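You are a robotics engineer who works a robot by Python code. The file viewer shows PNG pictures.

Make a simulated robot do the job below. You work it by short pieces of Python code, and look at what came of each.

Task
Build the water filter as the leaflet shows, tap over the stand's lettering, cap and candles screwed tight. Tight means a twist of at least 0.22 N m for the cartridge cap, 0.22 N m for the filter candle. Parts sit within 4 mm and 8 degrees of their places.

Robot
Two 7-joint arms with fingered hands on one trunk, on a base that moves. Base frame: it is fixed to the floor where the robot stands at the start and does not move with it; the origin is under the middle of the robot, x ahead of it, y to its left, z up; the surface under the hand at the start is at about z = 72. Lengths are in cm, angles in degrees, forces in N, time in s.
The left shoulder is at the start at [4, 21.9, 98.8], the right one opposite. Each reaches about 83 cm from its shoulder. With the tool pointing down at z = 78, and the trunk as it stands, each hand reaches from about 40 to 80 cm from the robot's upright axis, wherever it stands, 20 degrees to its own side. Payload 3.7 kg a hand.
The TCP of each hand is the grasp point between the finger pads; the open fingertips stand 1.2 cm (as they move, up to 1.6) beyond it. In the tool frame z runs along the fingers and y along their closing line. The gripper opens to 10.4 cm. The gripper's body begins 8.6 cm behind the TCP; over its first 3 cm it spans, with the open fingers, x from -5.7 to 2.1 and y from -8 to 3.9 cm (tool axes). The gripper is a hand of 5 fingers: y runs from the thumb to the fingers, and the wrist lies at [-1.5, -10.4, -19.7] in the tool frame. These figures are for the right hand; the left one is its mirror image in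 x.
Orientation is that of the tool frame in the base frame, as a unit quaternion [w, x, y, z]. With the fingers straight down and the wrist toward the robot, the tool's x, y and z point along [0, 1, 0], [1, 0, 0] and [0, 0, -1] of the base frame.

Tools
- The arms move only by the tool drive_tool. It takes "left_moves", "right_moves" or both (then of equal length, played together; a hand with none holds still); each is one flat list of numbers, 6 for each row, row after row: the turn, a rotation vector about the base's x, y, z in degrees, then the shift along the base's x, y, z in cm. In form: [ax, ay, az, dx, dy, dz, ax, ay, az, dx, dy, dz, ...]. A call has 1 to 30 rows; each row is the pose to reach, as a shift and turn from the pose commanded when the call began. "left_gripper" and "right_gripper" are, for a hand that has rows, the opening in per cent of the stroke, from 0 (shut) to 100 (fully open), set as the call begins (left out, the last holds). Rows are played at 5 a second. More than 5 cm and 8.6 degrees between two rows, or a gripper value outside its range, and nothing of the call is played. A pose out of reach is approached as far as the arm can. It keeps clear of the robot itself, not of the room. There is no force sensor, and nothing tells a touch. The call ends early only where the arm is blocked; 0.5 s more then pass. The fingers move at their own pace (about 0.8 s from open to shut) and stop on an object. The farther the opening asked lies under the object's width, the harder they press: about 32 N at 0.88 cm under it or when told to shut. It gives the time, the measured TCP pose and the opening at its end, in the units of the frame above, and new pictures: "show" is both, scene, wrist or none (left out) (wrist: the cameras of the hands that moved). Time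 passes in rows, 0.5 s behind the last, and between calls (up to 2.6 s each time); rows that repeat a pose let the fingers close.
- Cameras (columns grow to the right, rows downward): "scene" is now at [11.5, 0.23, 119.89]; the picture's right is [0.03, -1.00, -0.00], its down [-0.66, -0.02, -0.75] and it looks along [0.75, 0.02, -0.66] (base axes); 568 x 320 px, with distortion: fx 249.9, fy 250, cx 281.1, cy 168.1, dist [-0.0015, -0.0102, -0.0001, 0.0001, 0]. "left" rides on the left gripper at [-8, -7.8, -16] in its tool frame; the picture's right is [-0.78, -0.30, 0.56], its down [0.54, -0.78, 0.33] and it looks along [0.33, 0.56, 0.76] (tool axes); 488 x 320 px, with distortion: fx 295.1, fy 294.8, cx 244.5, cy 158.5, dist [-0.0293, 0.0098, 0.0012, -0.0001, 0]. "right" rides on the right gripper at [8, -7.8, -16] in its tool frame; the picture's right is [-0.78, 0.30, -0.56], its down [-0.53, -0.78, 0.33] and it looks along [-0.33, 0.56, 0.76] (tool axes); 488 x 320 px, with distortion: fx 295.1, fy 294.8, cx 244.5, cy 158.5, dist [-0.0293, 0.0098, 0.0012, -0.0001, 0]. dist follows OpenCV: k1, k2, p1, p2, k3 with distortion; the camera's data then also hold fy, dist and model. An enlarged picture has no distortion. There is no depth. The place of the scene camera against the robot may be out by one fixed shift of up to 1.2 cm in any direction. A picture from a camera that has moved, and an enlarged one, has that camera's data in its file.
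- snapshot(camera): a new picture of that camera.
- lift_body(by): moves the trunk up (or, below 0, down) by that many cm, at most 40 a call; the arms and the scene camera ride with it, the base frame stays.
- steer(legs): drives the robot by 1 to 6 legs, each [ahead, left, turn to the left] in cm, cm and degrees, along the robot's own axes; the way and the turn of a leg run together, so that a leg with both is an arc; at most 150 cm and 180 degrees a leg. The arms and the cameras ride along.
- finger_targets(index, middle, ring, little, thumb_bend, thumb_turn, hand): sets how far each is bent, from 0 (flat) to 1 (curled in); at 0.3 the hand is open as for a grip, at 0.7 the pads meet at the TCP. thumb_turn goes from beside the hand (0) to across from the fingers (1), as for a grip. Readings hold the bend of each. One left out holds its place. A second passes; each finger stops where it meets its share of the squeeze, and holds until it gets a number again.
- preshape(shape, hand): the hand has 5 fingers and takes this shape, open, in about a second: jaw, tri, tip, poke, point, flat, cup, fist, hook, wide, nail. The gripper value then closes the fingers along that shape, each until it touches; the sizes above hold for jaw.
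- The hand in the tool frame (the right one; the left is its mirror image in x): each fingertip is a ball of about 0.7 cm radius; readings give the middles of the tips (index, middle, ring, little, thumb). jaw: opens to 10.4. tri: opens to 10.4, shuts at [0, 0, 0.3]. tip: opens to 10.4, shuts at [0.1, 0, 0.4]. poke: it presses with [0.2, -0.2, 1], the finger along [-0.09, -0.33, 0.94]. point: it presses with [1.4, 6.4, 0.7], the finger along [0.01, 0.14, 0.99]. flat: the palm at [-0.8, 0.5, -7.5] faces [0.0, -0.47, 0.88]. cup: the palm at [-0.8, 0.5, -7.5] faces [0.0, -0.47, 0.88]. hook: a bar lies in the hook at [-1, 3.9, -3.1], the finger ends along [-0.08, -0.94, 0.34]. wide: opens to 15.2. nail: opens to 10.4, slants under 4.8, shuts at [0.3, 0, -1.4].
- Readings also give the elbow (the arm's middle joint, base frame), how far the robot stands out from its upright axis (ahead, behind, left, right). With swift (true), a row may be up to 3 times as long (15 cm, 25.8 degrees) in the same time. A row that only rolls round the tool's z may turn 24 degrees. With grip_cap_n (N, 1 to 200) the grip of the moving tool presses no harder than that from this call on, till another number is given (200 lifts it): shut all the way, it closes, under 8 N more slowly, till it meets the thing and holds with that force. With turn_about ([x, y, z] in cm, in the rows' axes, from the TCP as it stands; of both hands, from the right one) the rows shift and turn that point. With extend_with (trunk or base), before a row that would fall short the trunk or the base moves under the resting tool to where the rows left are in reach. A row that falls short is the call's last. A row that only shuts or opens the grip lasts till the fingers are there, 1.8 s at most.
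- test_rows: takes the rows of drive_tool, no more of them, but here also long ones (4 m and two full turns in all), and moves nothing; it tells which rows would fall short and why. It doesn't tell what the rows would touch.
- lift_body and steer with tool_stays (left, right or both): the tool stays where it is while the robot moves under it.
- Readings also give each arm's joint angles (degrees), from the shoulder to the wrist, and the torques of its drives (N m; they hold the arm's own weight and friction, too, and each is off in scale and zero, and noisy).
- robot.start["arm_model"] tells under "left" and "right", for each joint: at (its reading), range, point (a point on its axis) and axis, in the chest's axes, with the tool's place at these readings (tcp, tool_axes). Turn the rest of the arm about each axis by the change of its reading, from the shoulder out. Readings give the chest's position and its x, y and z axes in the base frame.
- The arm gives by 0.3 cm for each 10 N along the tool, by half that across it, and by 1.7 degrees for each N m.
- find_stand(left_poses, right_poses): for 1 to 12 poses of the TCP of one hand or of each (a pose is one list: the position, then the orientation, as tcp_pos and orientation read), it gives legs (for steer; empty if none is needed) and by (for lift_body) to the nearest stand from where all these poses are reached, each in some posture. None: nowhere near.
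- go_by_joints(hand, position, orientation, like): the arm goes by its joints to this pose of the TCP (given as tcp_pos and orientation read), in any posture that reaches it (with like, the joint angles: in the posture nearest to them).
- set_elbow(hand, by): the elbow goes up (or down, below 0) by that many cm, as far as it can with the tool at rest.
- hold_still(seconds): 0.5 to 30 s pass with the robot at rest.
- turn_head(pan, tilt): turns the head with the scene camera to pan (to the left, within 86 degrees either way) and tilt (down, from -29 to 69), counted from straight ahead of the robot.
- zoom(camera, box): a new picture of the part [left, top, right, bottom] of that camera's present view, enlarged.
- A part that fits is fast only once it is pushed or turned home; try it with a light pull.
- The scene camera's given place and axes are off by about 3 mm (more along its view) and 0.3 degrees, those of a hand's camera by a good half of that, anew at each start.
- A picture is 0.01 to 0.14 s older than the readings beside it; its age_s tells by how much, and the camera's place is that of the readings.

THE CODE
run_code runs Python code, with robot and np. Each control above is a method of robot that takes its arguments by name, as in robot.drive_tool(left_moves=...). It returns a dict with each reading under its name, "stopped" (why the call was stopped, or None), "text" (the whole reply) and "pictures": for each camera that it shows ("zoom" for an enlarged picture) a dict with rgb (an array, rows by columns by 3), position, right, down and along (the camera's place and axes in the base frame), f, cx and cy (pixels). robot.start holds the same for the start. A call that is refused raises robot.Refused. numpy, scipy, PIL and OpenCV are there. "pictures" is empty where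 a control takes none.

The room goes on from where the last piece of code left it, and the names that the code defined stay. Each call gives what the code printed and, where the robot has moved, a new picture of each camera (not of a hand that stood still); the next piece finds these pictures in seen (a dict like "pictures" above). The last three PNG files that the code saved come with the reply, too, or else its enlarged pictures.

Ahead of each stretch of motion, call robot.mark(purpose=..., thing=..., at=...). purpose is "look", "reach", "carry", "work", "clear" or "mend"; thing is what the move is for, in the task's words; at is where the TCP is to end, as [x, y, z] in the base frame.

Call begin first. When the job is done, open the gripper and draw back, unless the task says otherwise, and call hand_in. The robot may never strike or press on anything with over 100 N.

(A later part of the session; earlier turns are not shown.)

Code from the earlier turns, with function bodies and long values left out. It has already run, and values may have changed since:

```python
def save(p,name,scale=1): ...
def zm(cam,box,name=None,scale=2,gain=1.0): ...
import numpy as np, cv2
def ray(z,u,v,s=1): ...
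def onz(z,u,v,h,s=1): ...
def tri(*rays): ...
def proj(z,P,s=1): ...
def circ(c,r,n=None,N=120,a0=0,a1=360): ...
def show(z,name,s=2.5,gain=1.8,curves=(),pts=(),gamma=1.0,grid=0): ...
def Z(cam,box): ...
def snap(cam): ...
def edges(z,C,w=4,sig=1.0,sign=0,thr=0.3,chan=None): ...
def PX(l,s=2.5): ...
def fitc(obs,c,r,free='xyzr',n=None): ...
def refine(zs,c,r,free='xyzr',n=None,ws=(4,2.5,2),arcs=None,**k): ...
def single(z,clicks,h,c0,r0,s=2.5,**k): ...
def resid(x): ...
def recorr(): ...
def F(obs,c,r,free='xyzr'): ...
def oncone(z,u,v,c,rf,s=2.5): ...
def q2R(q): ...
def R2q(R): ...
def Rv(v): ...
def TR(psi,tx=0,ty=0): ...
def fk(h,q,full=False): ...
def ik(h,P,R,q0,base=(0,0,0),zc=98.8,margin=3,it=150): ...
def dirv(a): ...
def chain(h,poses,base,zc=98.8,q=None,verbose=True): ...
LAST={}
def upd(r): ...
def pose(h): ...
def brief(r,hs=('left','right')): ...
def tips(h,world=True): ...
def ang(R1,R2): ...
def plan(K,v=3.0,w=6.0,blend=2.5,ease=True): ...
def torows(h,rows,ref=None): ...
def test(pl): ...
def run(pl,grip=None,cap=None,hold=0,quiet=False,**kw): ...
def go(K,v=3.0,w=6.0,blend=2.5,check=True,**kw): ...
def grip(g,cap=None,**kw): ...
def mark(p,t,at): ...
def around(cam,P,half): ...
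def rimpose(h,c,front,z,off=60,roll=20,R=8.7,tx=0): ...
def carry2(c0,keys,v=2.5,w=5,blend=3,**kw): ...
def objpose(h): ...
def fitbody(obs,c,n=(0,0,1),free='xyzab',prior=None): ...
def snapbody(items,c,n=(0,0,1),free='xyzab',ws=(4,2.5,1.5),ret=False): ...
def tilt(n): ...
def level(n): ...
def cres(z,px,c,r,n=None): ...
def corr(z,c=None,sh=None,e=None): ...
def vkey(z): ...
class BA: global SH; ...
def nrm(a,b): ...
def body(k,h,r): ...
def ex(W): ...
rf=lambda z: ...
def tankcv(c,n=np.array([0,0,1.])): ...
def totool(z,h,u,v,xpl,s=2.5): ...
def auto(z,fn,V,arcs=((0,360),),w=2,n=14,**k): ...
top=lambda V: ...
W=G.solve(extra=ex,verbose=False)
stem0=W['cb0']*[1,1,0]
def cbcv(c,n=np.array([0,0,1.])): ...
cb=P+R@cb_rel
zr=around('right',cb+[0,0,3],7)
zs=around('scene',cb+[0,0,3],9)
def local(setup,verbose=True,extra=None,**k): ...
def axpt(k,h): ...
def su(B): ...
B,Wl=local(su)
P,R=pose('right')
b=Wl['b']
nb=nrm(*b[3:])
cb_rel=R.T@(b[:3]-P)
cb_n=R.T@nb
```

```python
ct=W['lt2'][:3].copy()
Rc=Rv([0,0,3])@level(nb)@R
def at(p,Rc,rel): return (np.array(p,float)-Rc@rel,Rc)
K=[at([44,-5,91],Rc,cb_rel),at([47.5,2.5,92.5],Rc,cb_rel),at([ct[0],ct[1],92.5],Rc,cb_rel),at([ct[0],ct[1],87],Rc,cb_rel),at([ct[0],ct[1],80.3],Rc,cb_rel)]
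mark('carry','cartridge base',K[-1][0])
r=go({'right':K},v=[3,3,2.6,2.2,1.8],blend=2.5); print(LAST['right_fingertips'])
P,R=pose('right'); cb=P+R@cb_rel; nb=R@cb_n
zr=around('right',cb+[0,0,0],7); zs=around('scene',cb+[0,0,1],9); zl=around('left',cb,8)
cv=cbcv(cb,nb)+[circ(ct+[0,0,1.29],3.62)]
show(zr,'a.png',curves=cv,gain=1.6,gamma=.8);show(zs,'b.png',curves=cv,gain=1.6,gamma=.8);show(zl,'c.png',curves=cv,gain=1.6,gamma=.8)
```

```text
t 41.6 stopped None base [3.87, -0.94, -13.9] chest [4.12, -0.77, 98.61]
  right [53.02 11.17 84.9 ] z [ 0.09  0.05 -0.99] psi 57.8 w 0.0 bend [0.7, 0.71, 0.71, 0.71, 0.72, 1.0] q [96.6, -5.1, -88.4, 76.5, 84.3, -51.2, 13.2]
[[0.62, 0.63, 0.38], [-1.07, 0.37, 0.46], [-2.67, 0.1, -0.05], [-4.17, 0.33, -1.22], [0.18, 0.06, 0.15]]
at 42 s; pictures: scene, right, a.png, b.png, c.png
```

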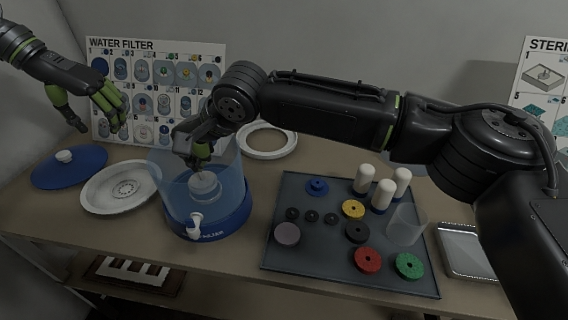

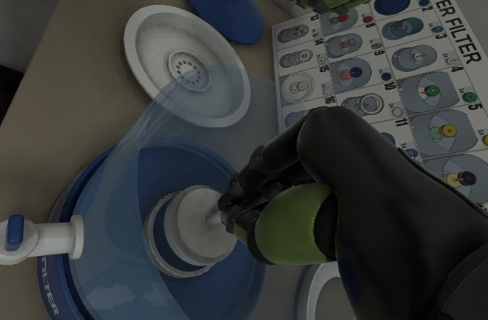

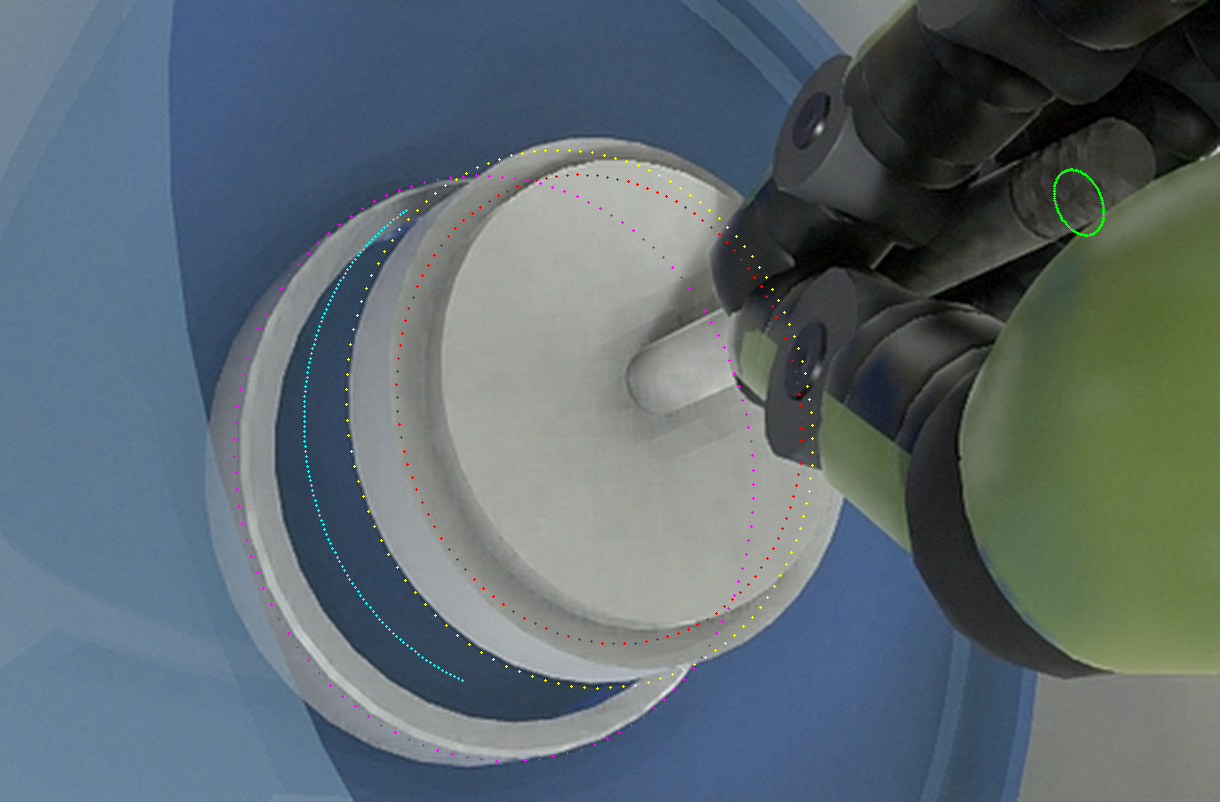

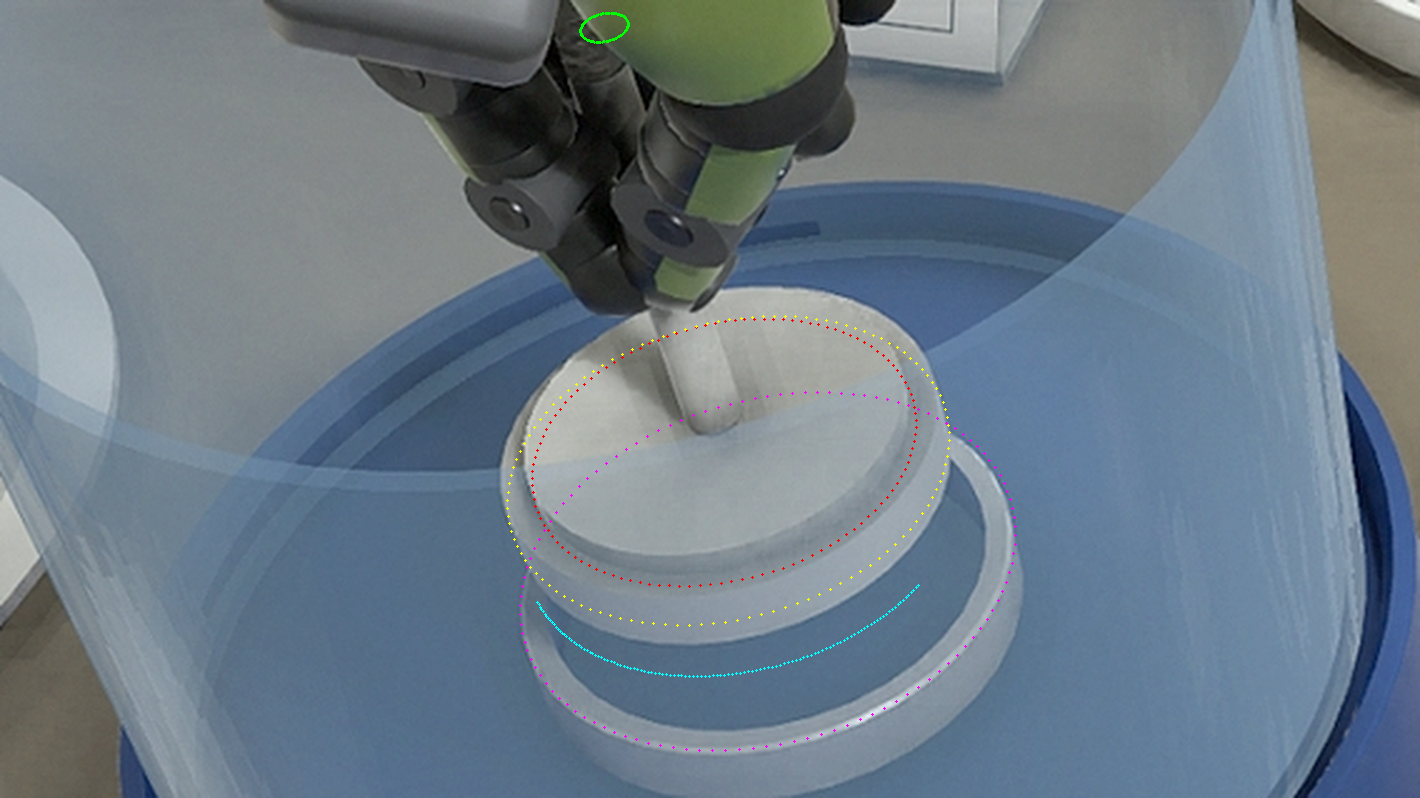

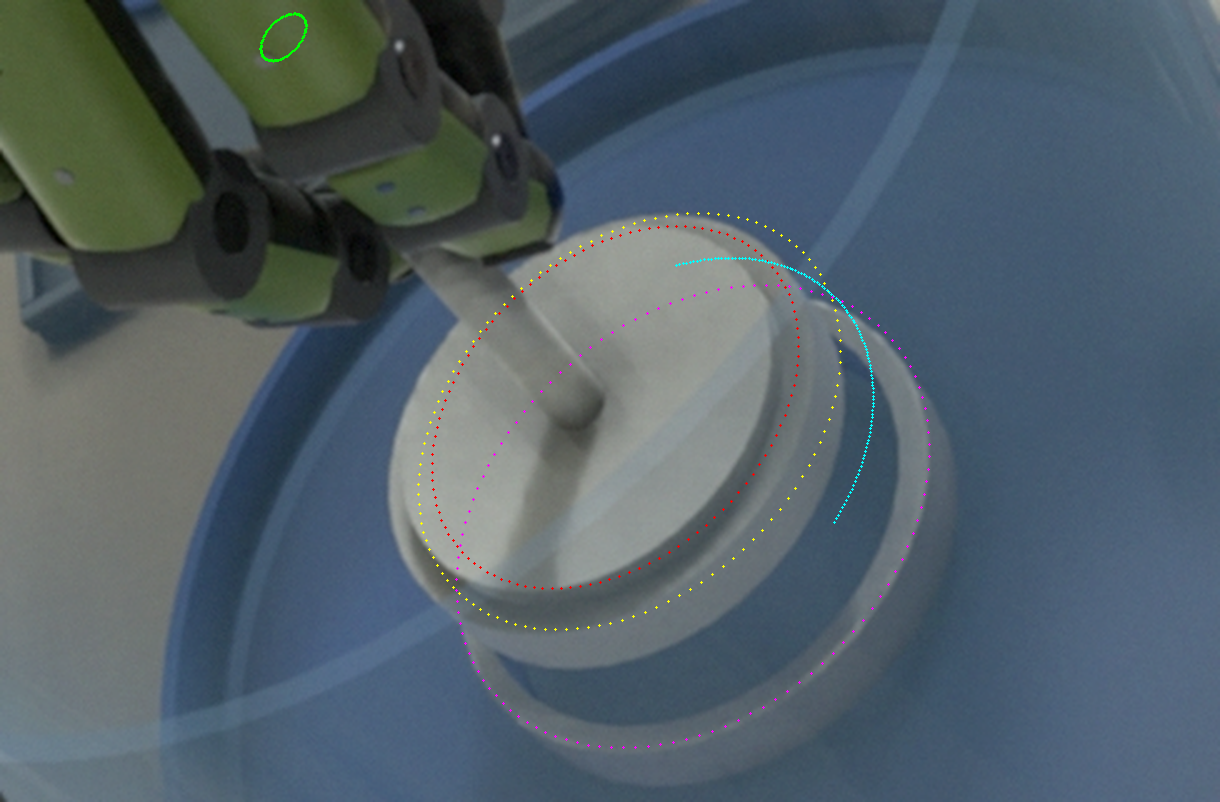

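```python
def su(B):
    B.var('b',list(cb+[.5,.1,.2])+[0,0]);B.var('t',ct,0.15)
    B.ci(zr,[(442,360),(480,240),(600,160),(700,185),(490,530),(640,627),(740,595)],body('b',0,2.7))
    B.ci(zr,[(585,138),(680,160),(500,160),(790,605),(835,520)],body('b',-.34,3.12))
    B.ci(zr,[(349,410),(380,285),(390,555),(500,660),(600,682)],body('b',-1.42,3.12))
    B.ci(zs,[(524,455),(560,370),(560,522),(670,555),(830,508),(908,400),(870,315),(770,287)],body('b',0,2.7))
    B.ci(zs,[(560,606),(690,643),(850,592),(935,510)],body('b',-1.42,3.12))
    B.ci(zl,[(403,490),(430,375),(440,560),(520,589),(680,520),(771,350),(740,255),(660,214)],body('b',0,2.7))
    B.ci(zl,[(480,640),(570,669),(720,620),(820,490),(845,390)],body('b',-1.42,3.12))
    B.pt(zr,(1120,152),axpt('b',7.83),sig=2)
    B.ci(zr,[(240,460),(275,300),(370,208),(280,610),(400,725),(520,760),(640,722)],body('t',1.29,3.62))
    B.ci(zs,[(521,620),(570,710),(720,752),(900,702),(1000,600),(1015,520),(980,452)],body('t',1.29,3.62))
    B.ci(zl,[(500,700),(620,748),(780,700),(900,560),(929,440),(890,340)],body('t',1.29,3.62))
    B.var('rin',3.3)
    B.ci(zr,[(275,460),(300,330),(310,595),(420,695),(520,721),(620,695)],body('t',1.29,'rin'))
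    B.ci(zs,[(580,690),(720,731),(880,685),(975,590),(985,520)],body('t',1.29,'rin'))
B,Wl=local(su)
P,R=pose('right');b=Wl['b'];nb=nrm(*b[3:]);print('in tool',R.T@(b[:3]-P),R.T@nb)
cb_rel=R.T@(b[:3]-P);cb_n=R.T@nb
```

```text
cost 76.2 n 96
  b [54.02 11.79 80.7   0.17  1.04] +- [0.04 0.04 0.05 0.27 0.26]
  t [54.   11.66 76.24] +- [0.04 0.04 0.05]
  rin [3.22] +- [0.01]
  worst [('right', '<function axpt', 3.2), ('right', '<function body', 2.0), ('left', '<function body', 1.5), ('right', '<function body', 1.4), ('scene', '<function body', 1.3)]
in tool [-0.29  0.66  4.3 ] [-0.04  0.11 -0.99]
at 42 s; pictures: none, as the robot has not moved
```

```python
t=Wl['t'];Rc=level(nb)@R
K=[at([t[0],t[1],79.8],Rc,cb_rel),at([t[0],t[1],77.8],Rc,cb_rel)]
mark('carry','cartridge base',K[-1][0]); print(K[-1][0])
r=go({'right':K},v=[0.7,0.55],blend=2); print(LAST['right_fingertips'],LAST['right_joint torques'])
cb=np.array([t[0],t[1],77.96])
zr=around('right',cb+[0,0,1],7); zs=around('scene',cb+[0,0,2],9); zl=around('left',cb,8)
cv=cbcv(cb)[:3]+[circ(t+[0,0,1.29],3.62)]
show(zr,'a.png',curves=cv,gain=1.6,gamma=.8);show(zs,'b.png',curves=cv,gain=1.6,gamma=.8);show(zl,'c.png',curves=cv,gain=1.6,gamma=.8)
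```

```text
[52.98 10.96 81.98]
t 43.3 stopped None base [3.87, -0.94, -13.9] chest [4.08, -0.78, 98.61]
  right [53.15 10.98 82.14] z [ 0.1   0.07 -0.99] psi 57.7 w 0.0 bend [0.7, 0.71, 0.71, 0.71, 0.72, 1.0] q [93.3, -3.9, -90.2, 78.5, 80.4, -47.9, 14.9]
[[0.62, 0.63, 0.38], [-1.07, 0.44, 0.27], [-2.67, 0.1, -0.05], [-4.17, 0.33, -1.22], [0.18, 0.06, 0.15]] [14.03, 0.37, 6.07, -0.05, -0.12, 0.65, 0.0]
at 43 s; pictures: scene, right, a.png, b.png, c.png
```

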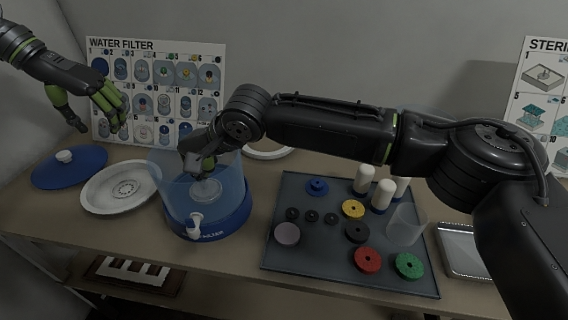

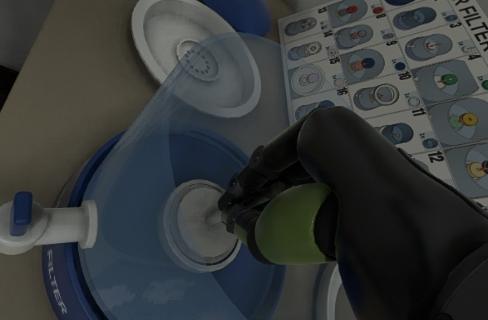

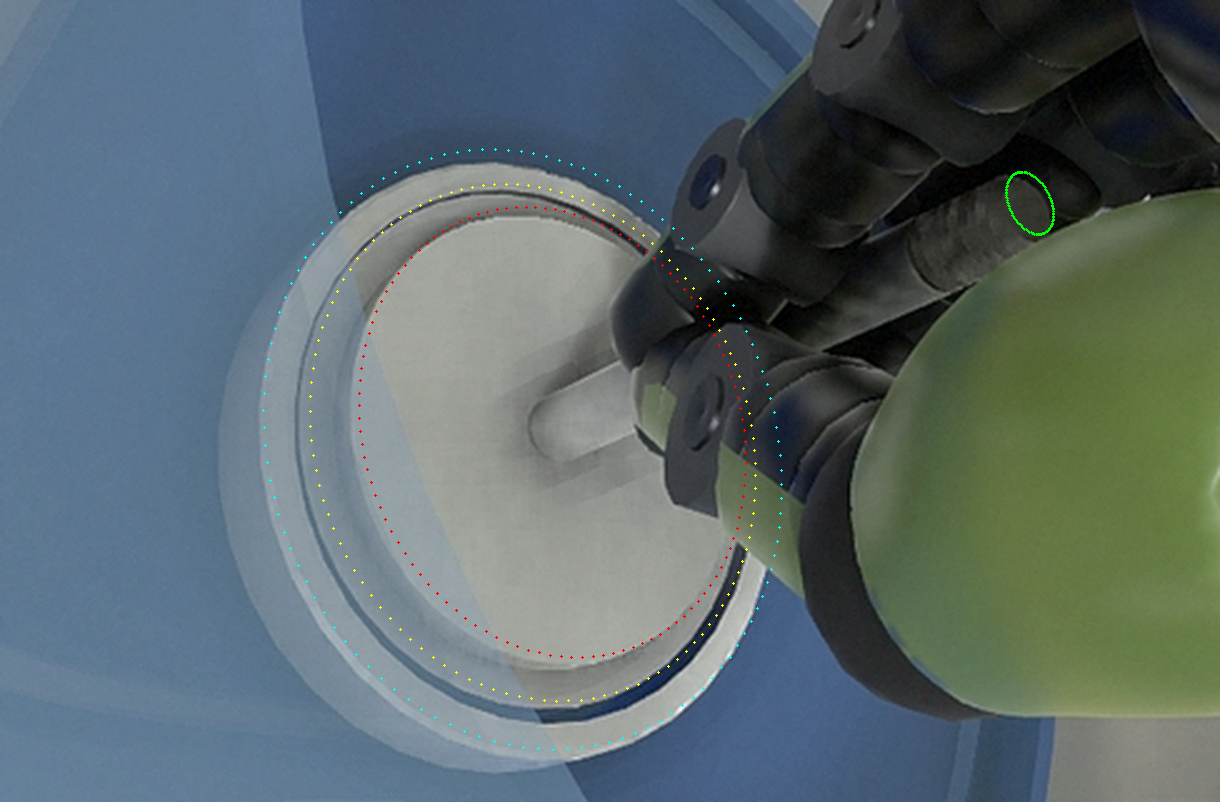

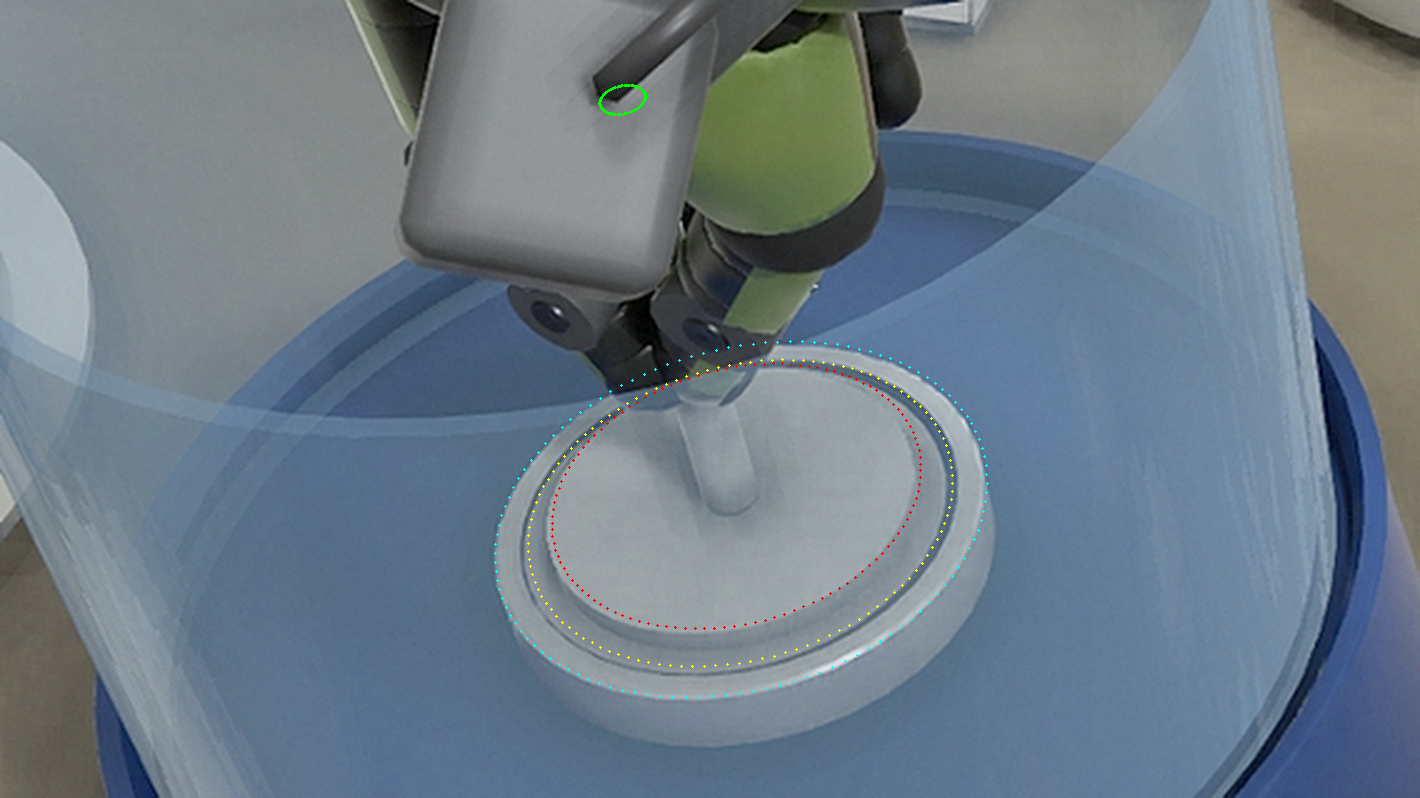

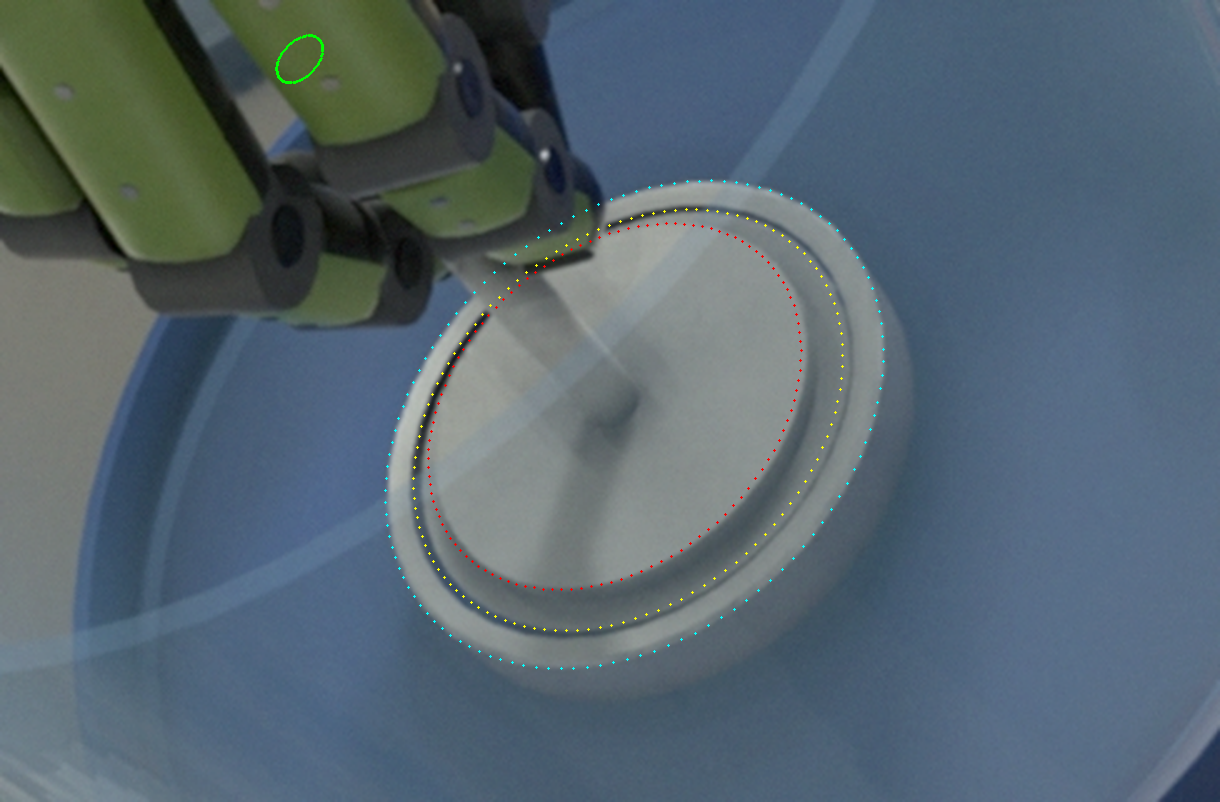

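```python
mark('work','cartridge base',pose('right')[0]+[0,0,-.5])
def rel(h,rows,**kw):
    flat=[float(x) for r_ in rows for x in (list(r_) if len(r_)==6 else [0,0,0]+list(r_))]
    r=upd(robot.drive_tool(**{h+'_moves':flat},**kw));brief(r,[h]);print('  tq',LAST[h+'_joint torques'],'tips',LAST[h+'_fingertips']);return r
rel('right',[(0,0,-.25),(0,0,-.5),(0,0,-.7)],grip_cap_n=20)
za=around('left',cb,8)
rel('right',[(0,0,.35),(0,0,.7),(0,0,1.0),(0,0,1.2)])
zl=around('left',cb,8);zr=around('right',cb+[0,0,1],7)
show(za,'a.png',curves=cv,gain=1.6,gamma=.8);show(zl,'b.png',curves=cv,gain=1.6,gamma=.8);show(zr,'c.png',curves=cv,gain=1.6,gamma=.8)
```

```text
t 44.1 stopped None base [3.87, -0.94, -13.9] chest [4.03, -0.82, 98.87]
  right [53.21 10.76 81.6 ] z [ 0.1   0.07 -0.99] psi 57.7 w 0.0 bend [0.71, 0.72, 0.71, 0.71, 0.73, 1.0] q [93.2, -3.9, -91.5, 78.3, 80.5, -46.7, 14.9]
  tq [13.06, -0.97, 5.52, 0.17, -0.08, 0.95, 0.0] tips [[0.82, 0.51, 0.33], [-1.16, 0.24, 0.21], [-2.67, 0.1, -0.05], [-4.17, 0.33, -1.22], [0.27, 0.39, 0.0]]
t 45.2 stopped None base [3.87, -0.93, -13.9] chest [4.19, -0.75, 98.7]
  right [53.35 10.95 82.41] z [ 0.1   0.07 -0.99] psi 57.7 w 0.0 bend [0.71, 0.72, 0.72, 0.71, 0.73, 1.0] q [94.0, -4.1, -90.5, 77.9, 81.7, -47.8, 14.3]
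  tq [15.88, -0.09, 7.62, -0.81, -0.14, 0.93, -0.08] tips [[0.82, 0.51, 0.33], [-1.06, 0.24, 0.25], [-2.74, 0.05, 0.03], [-4.17, 0.33, -1.22], [0.11, 0.44, -0.01]]
at 45 s; pictures: scene, right, a.png, b.png, c.png
```

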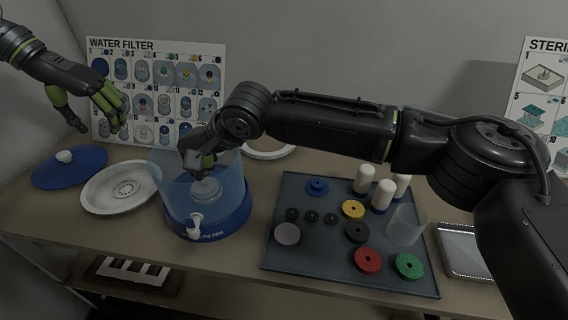

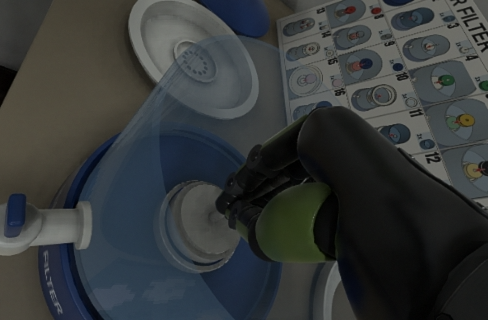

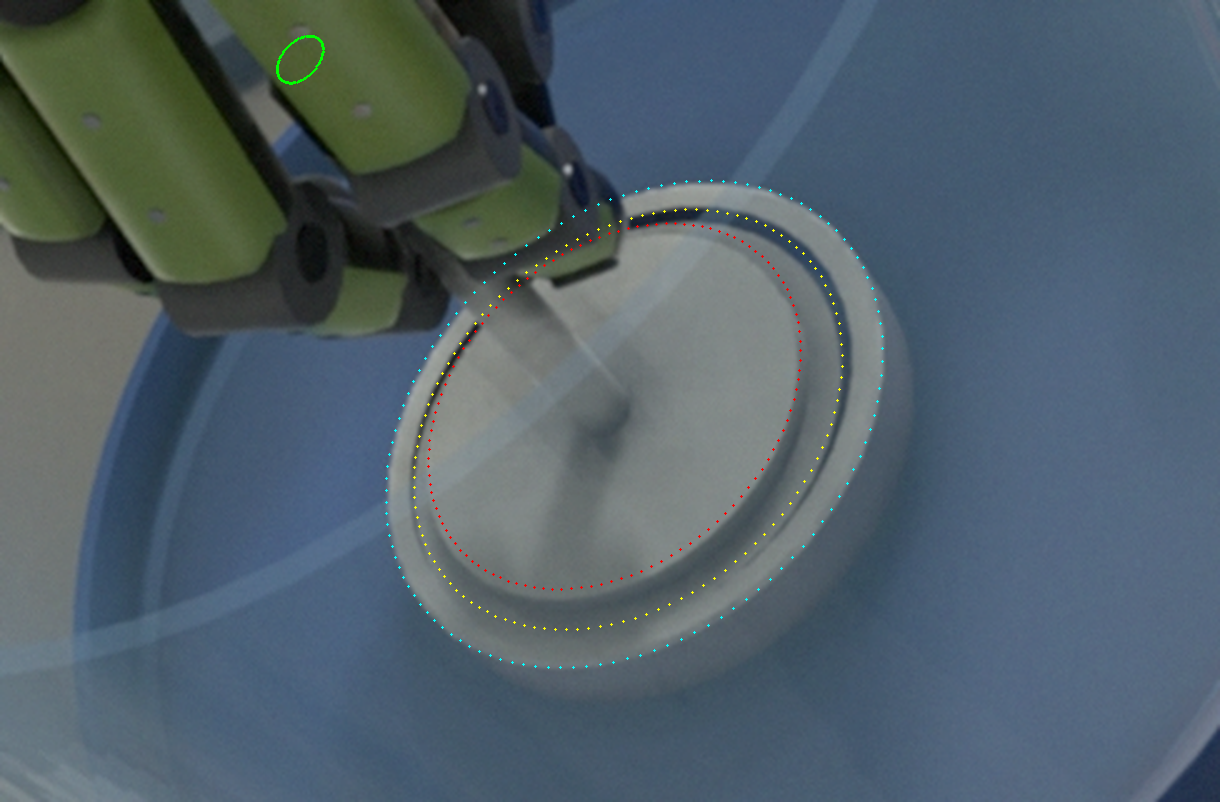

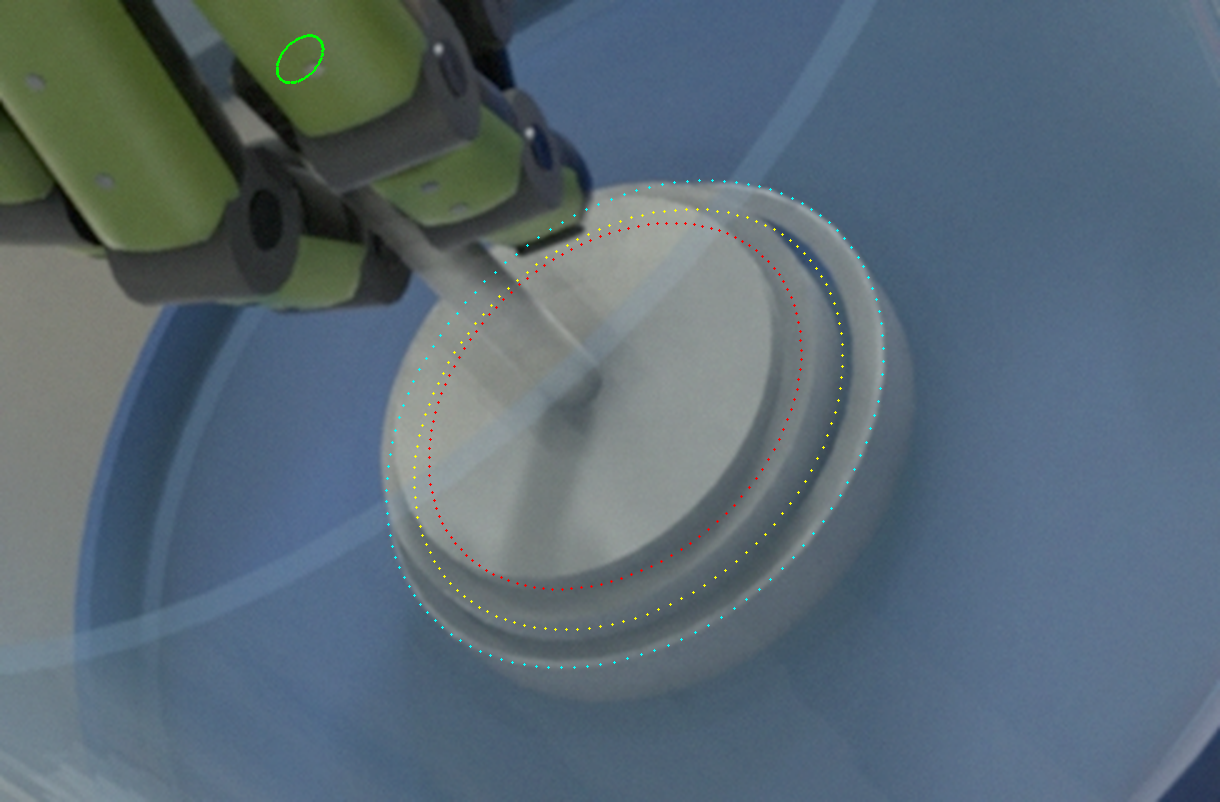

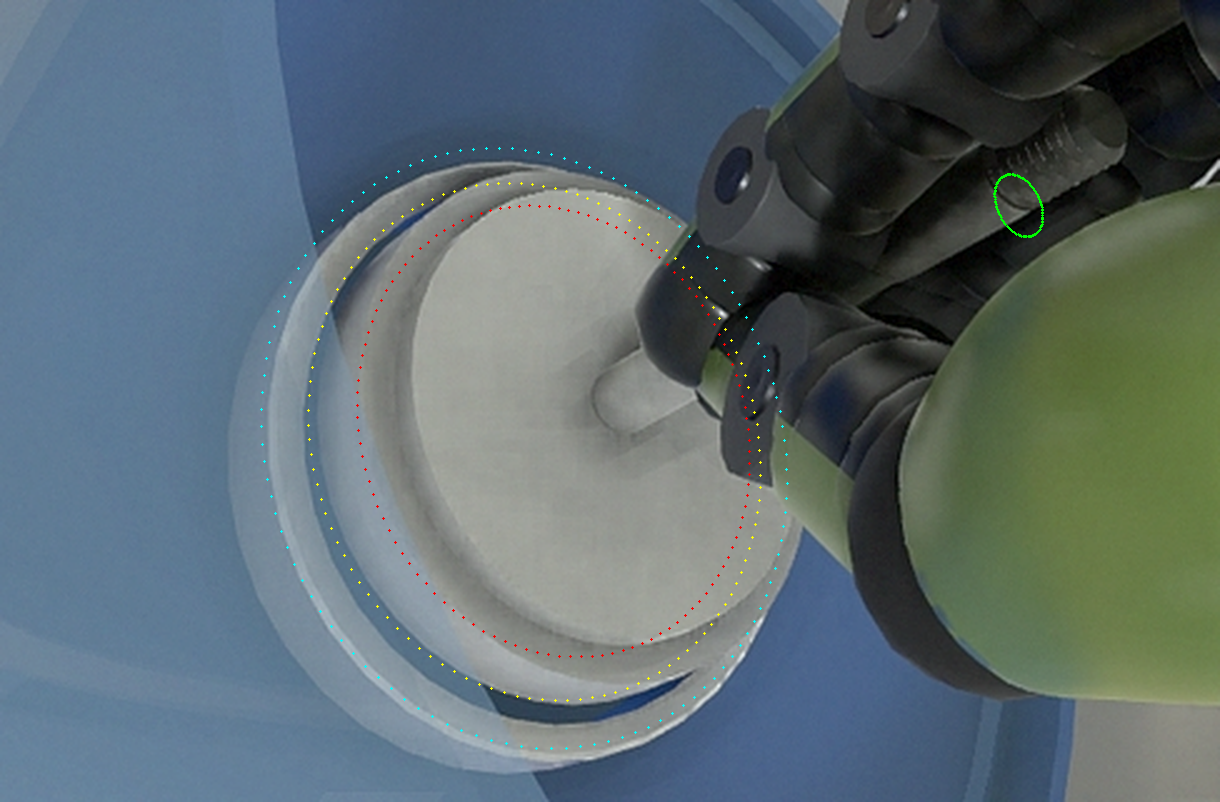

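```python
mark('work','cartridge base',[54,11.6,78.5])
rel('right',[(-.03,-.03,-.4),(-.08,-.05,-.8),(-.1,-.05,-1.0)])
grip({'right':24})
zl=around('left',cb,8);zr=around('right',cb+[0,0,2],7)
show(zl,'b.png',curves=cv,gain=1.6,gamma=.8);show(zr,'c.png',curves=cv,gain=1.6,gamma=.8)
P,R=pose('right');print(R.T@(cb+[0,0,7.83]-P),R.T@(cb+[0,0,3]-P))
```

```text
t 46.1 stopped None base [3.87, -0.94, -13.9] chest [4.15, -0.79, 98.71]
  right [53.17 10.84 81.66] z [ 0.1   0.07 -0.99] psi 57.7 w 0.0 bend [0.71, 0.72, 0.72, 0.71, 0.73, 1.0] q [93.2, -3.8, -91.1, 78.6, 80.4, -47.1, 15.0]
  tq [13.94, -0.32, 6.32, 0.03, -0.1, 0.96, 0.01] tips [[0.82, 0.51, 0.33], [-1.06, 0.24, 0.25], [-2.74, 0.05, 0.03], [-4.17, 0.33, -1.22], [0.11, 0.44, -0.01]]
t 47.4 stopped None base [3.87, -0.93, -13.9] chest [4.2, -0.74, 98.7]
  right [53.09 11.04 81.51] z [ 0.1   0.07 -0.99] psi 57.7 w 2.92 bend [0.57, 0.55, 0.6, 0.6, 0.61, 1.0] q [93.1, -3.9, -91.2, 78.5, 80.3, -47.0, 15.0]
[-0.62  1.49 -4.11] [-0.4   0.94  0.68]
at 47 s; pictures: scene, right, b.png, c.png
```

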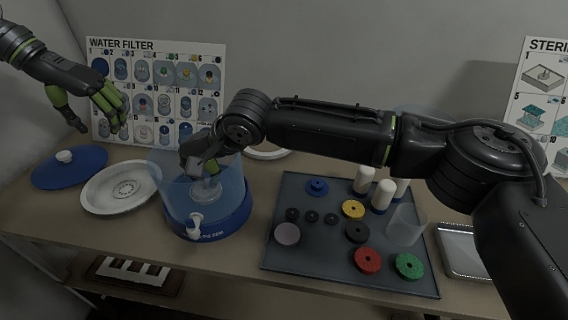

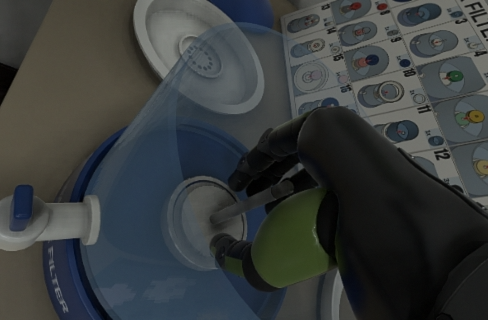

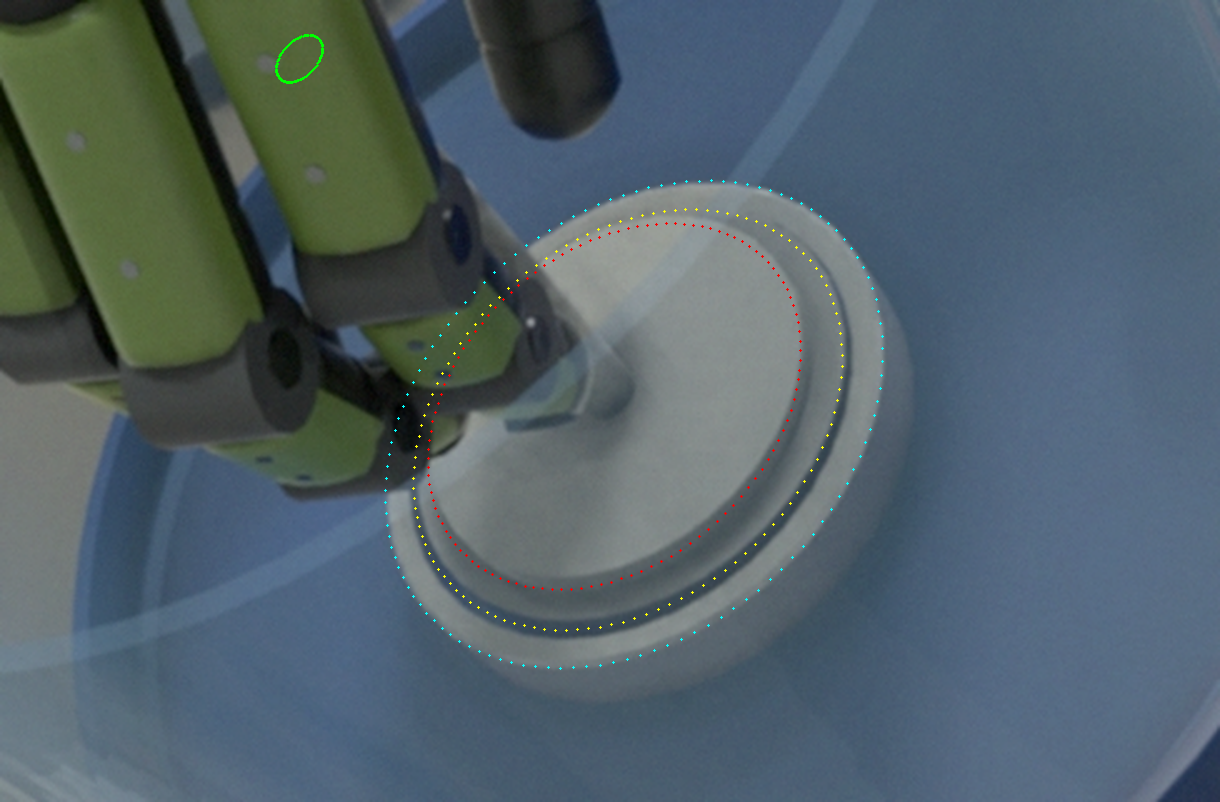

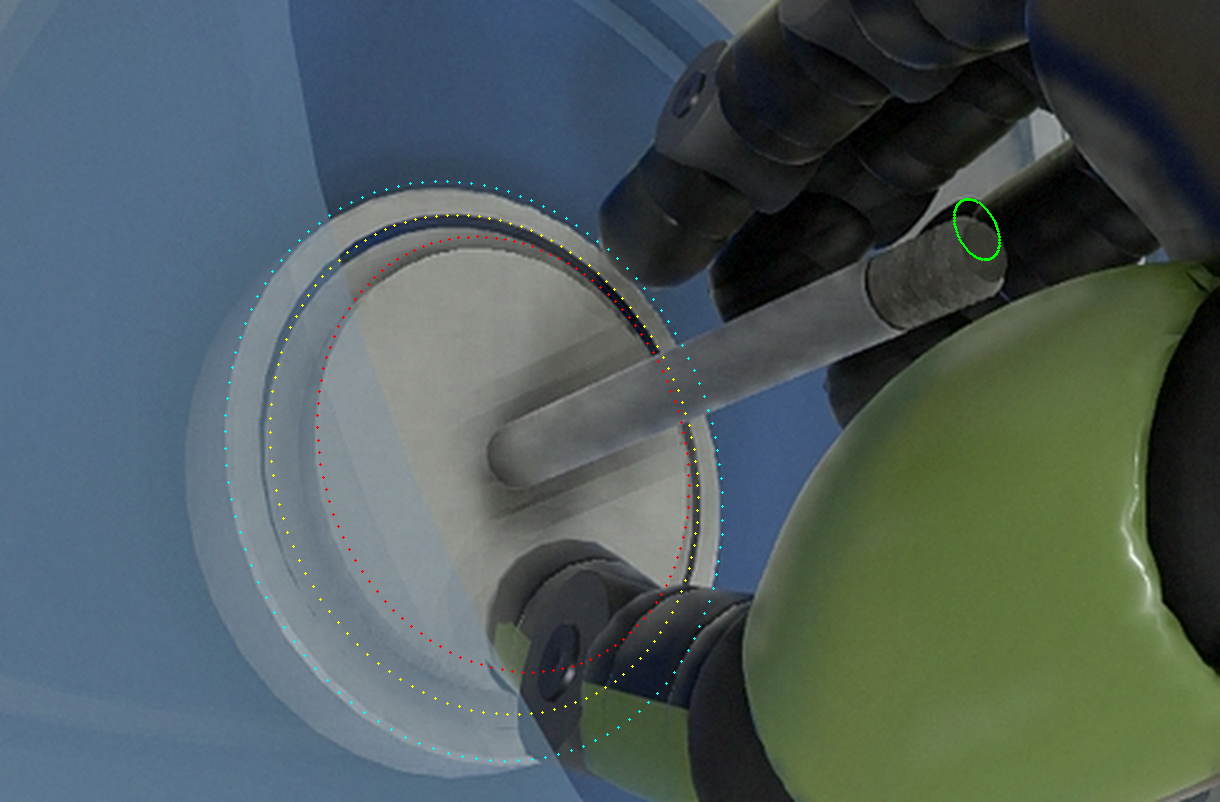

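```python
Rg=TR(58); cb=np.array([53.95,11.56,77.96]); Pp=cb*[1,1,0]-Rg@np.array([-.1,.2,0])
r=go({'right':[(Pp+[0,0,80.2],Rg),(Pp+[0,0,79.2],Rg),(Pp+[0,0,78.2],Rg)]},v=[1.0,0.6,0.35],blend=1.5,grip={'right':20},cap=200)
print(LAST['right_fingertips'],LAST['right_joint torques'])
zl=around('left',cb,8);zr=around('right',cb+[0,0,2],7)
show(zl,'b.png',curves=cv,gain=1.6,gamma=.8);show(zr,'c.png',curves=cv,gain=1.6,gamma=.8)
```

```text
t 49.2 stopped None base [3.87, -0.94, -13.9] chest [3.93, -0.74, 98.68]
  right [53.67 11.49 79.21] z [ 0.01  0.   -1.  ] psi 58.1 w 2.12 bend [0.62, 0.62, 0.62, 0.62, 0.62, 1.0] q [90.7, -9.6, -90.7, 67.4, 87.0, -52.4, 6.3]
[[0.66, 1.82, 0.4], [-1.08, 1.76, 0.45], [-2.68, 1.84, 0.01], [-4.22, 2.01, -1.21], [0.05, -1.87, 0.32]] [7.42, -1.03, 0.04, -0.22, -0.24, -0.69, -0.23]
at 49 s; pictures: scene, right, b.png, c.png
```

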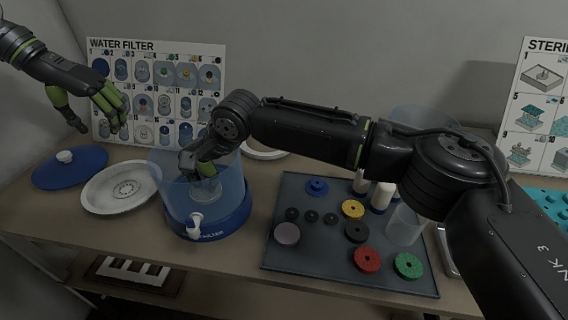

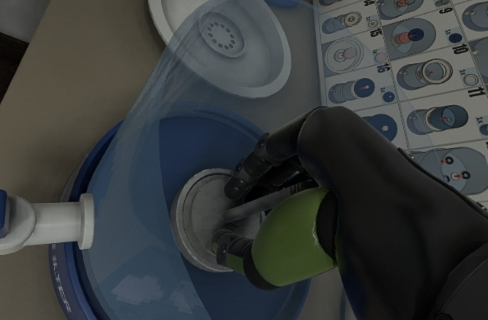

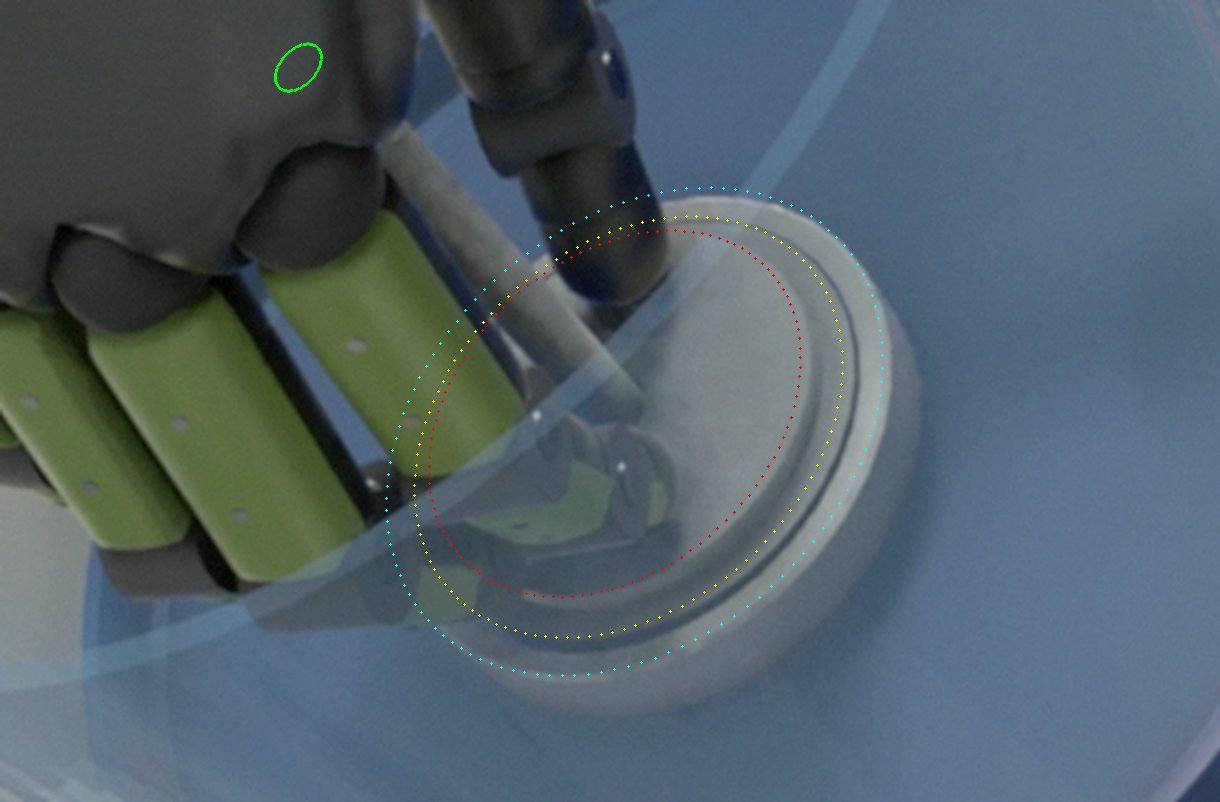

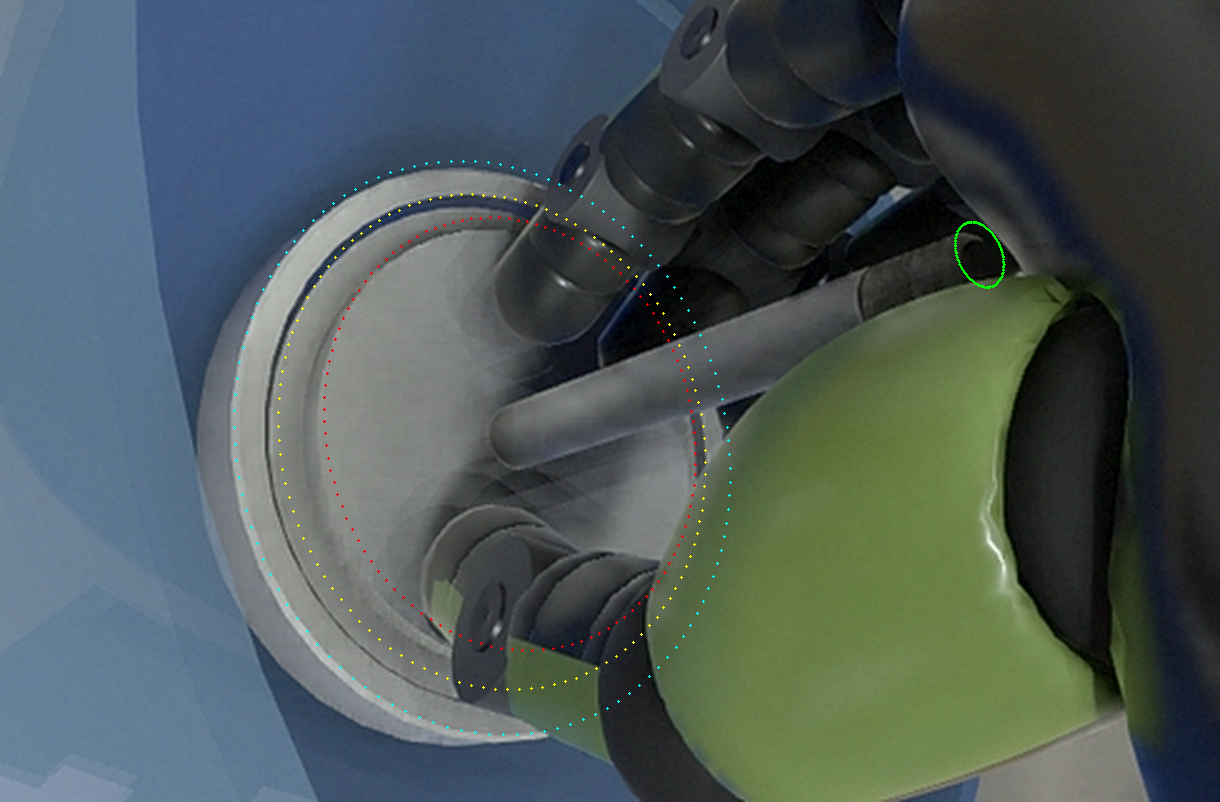

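```python
cvt=tankcv(np.array([53.95,11.65,76.3]))+[circ(W['stand'],9.5)]
zs=around('scene',ct+[0,0,6],20); zl2=around('left',ct+[0,0,6],18); zr2=Z('right',[0,0,488,320])
show(zs,'a.png',curves=cvt,gain=1.6,gamma=.7);show(zl2,'b.png',curves=cvt,gain=1.6,gamma=.7);show(zr2,'c.png',curves=cvt,gain=1.6,gamma=.7)
```

```text
at 49 s; pictures: a.png, b.png, c.png
```

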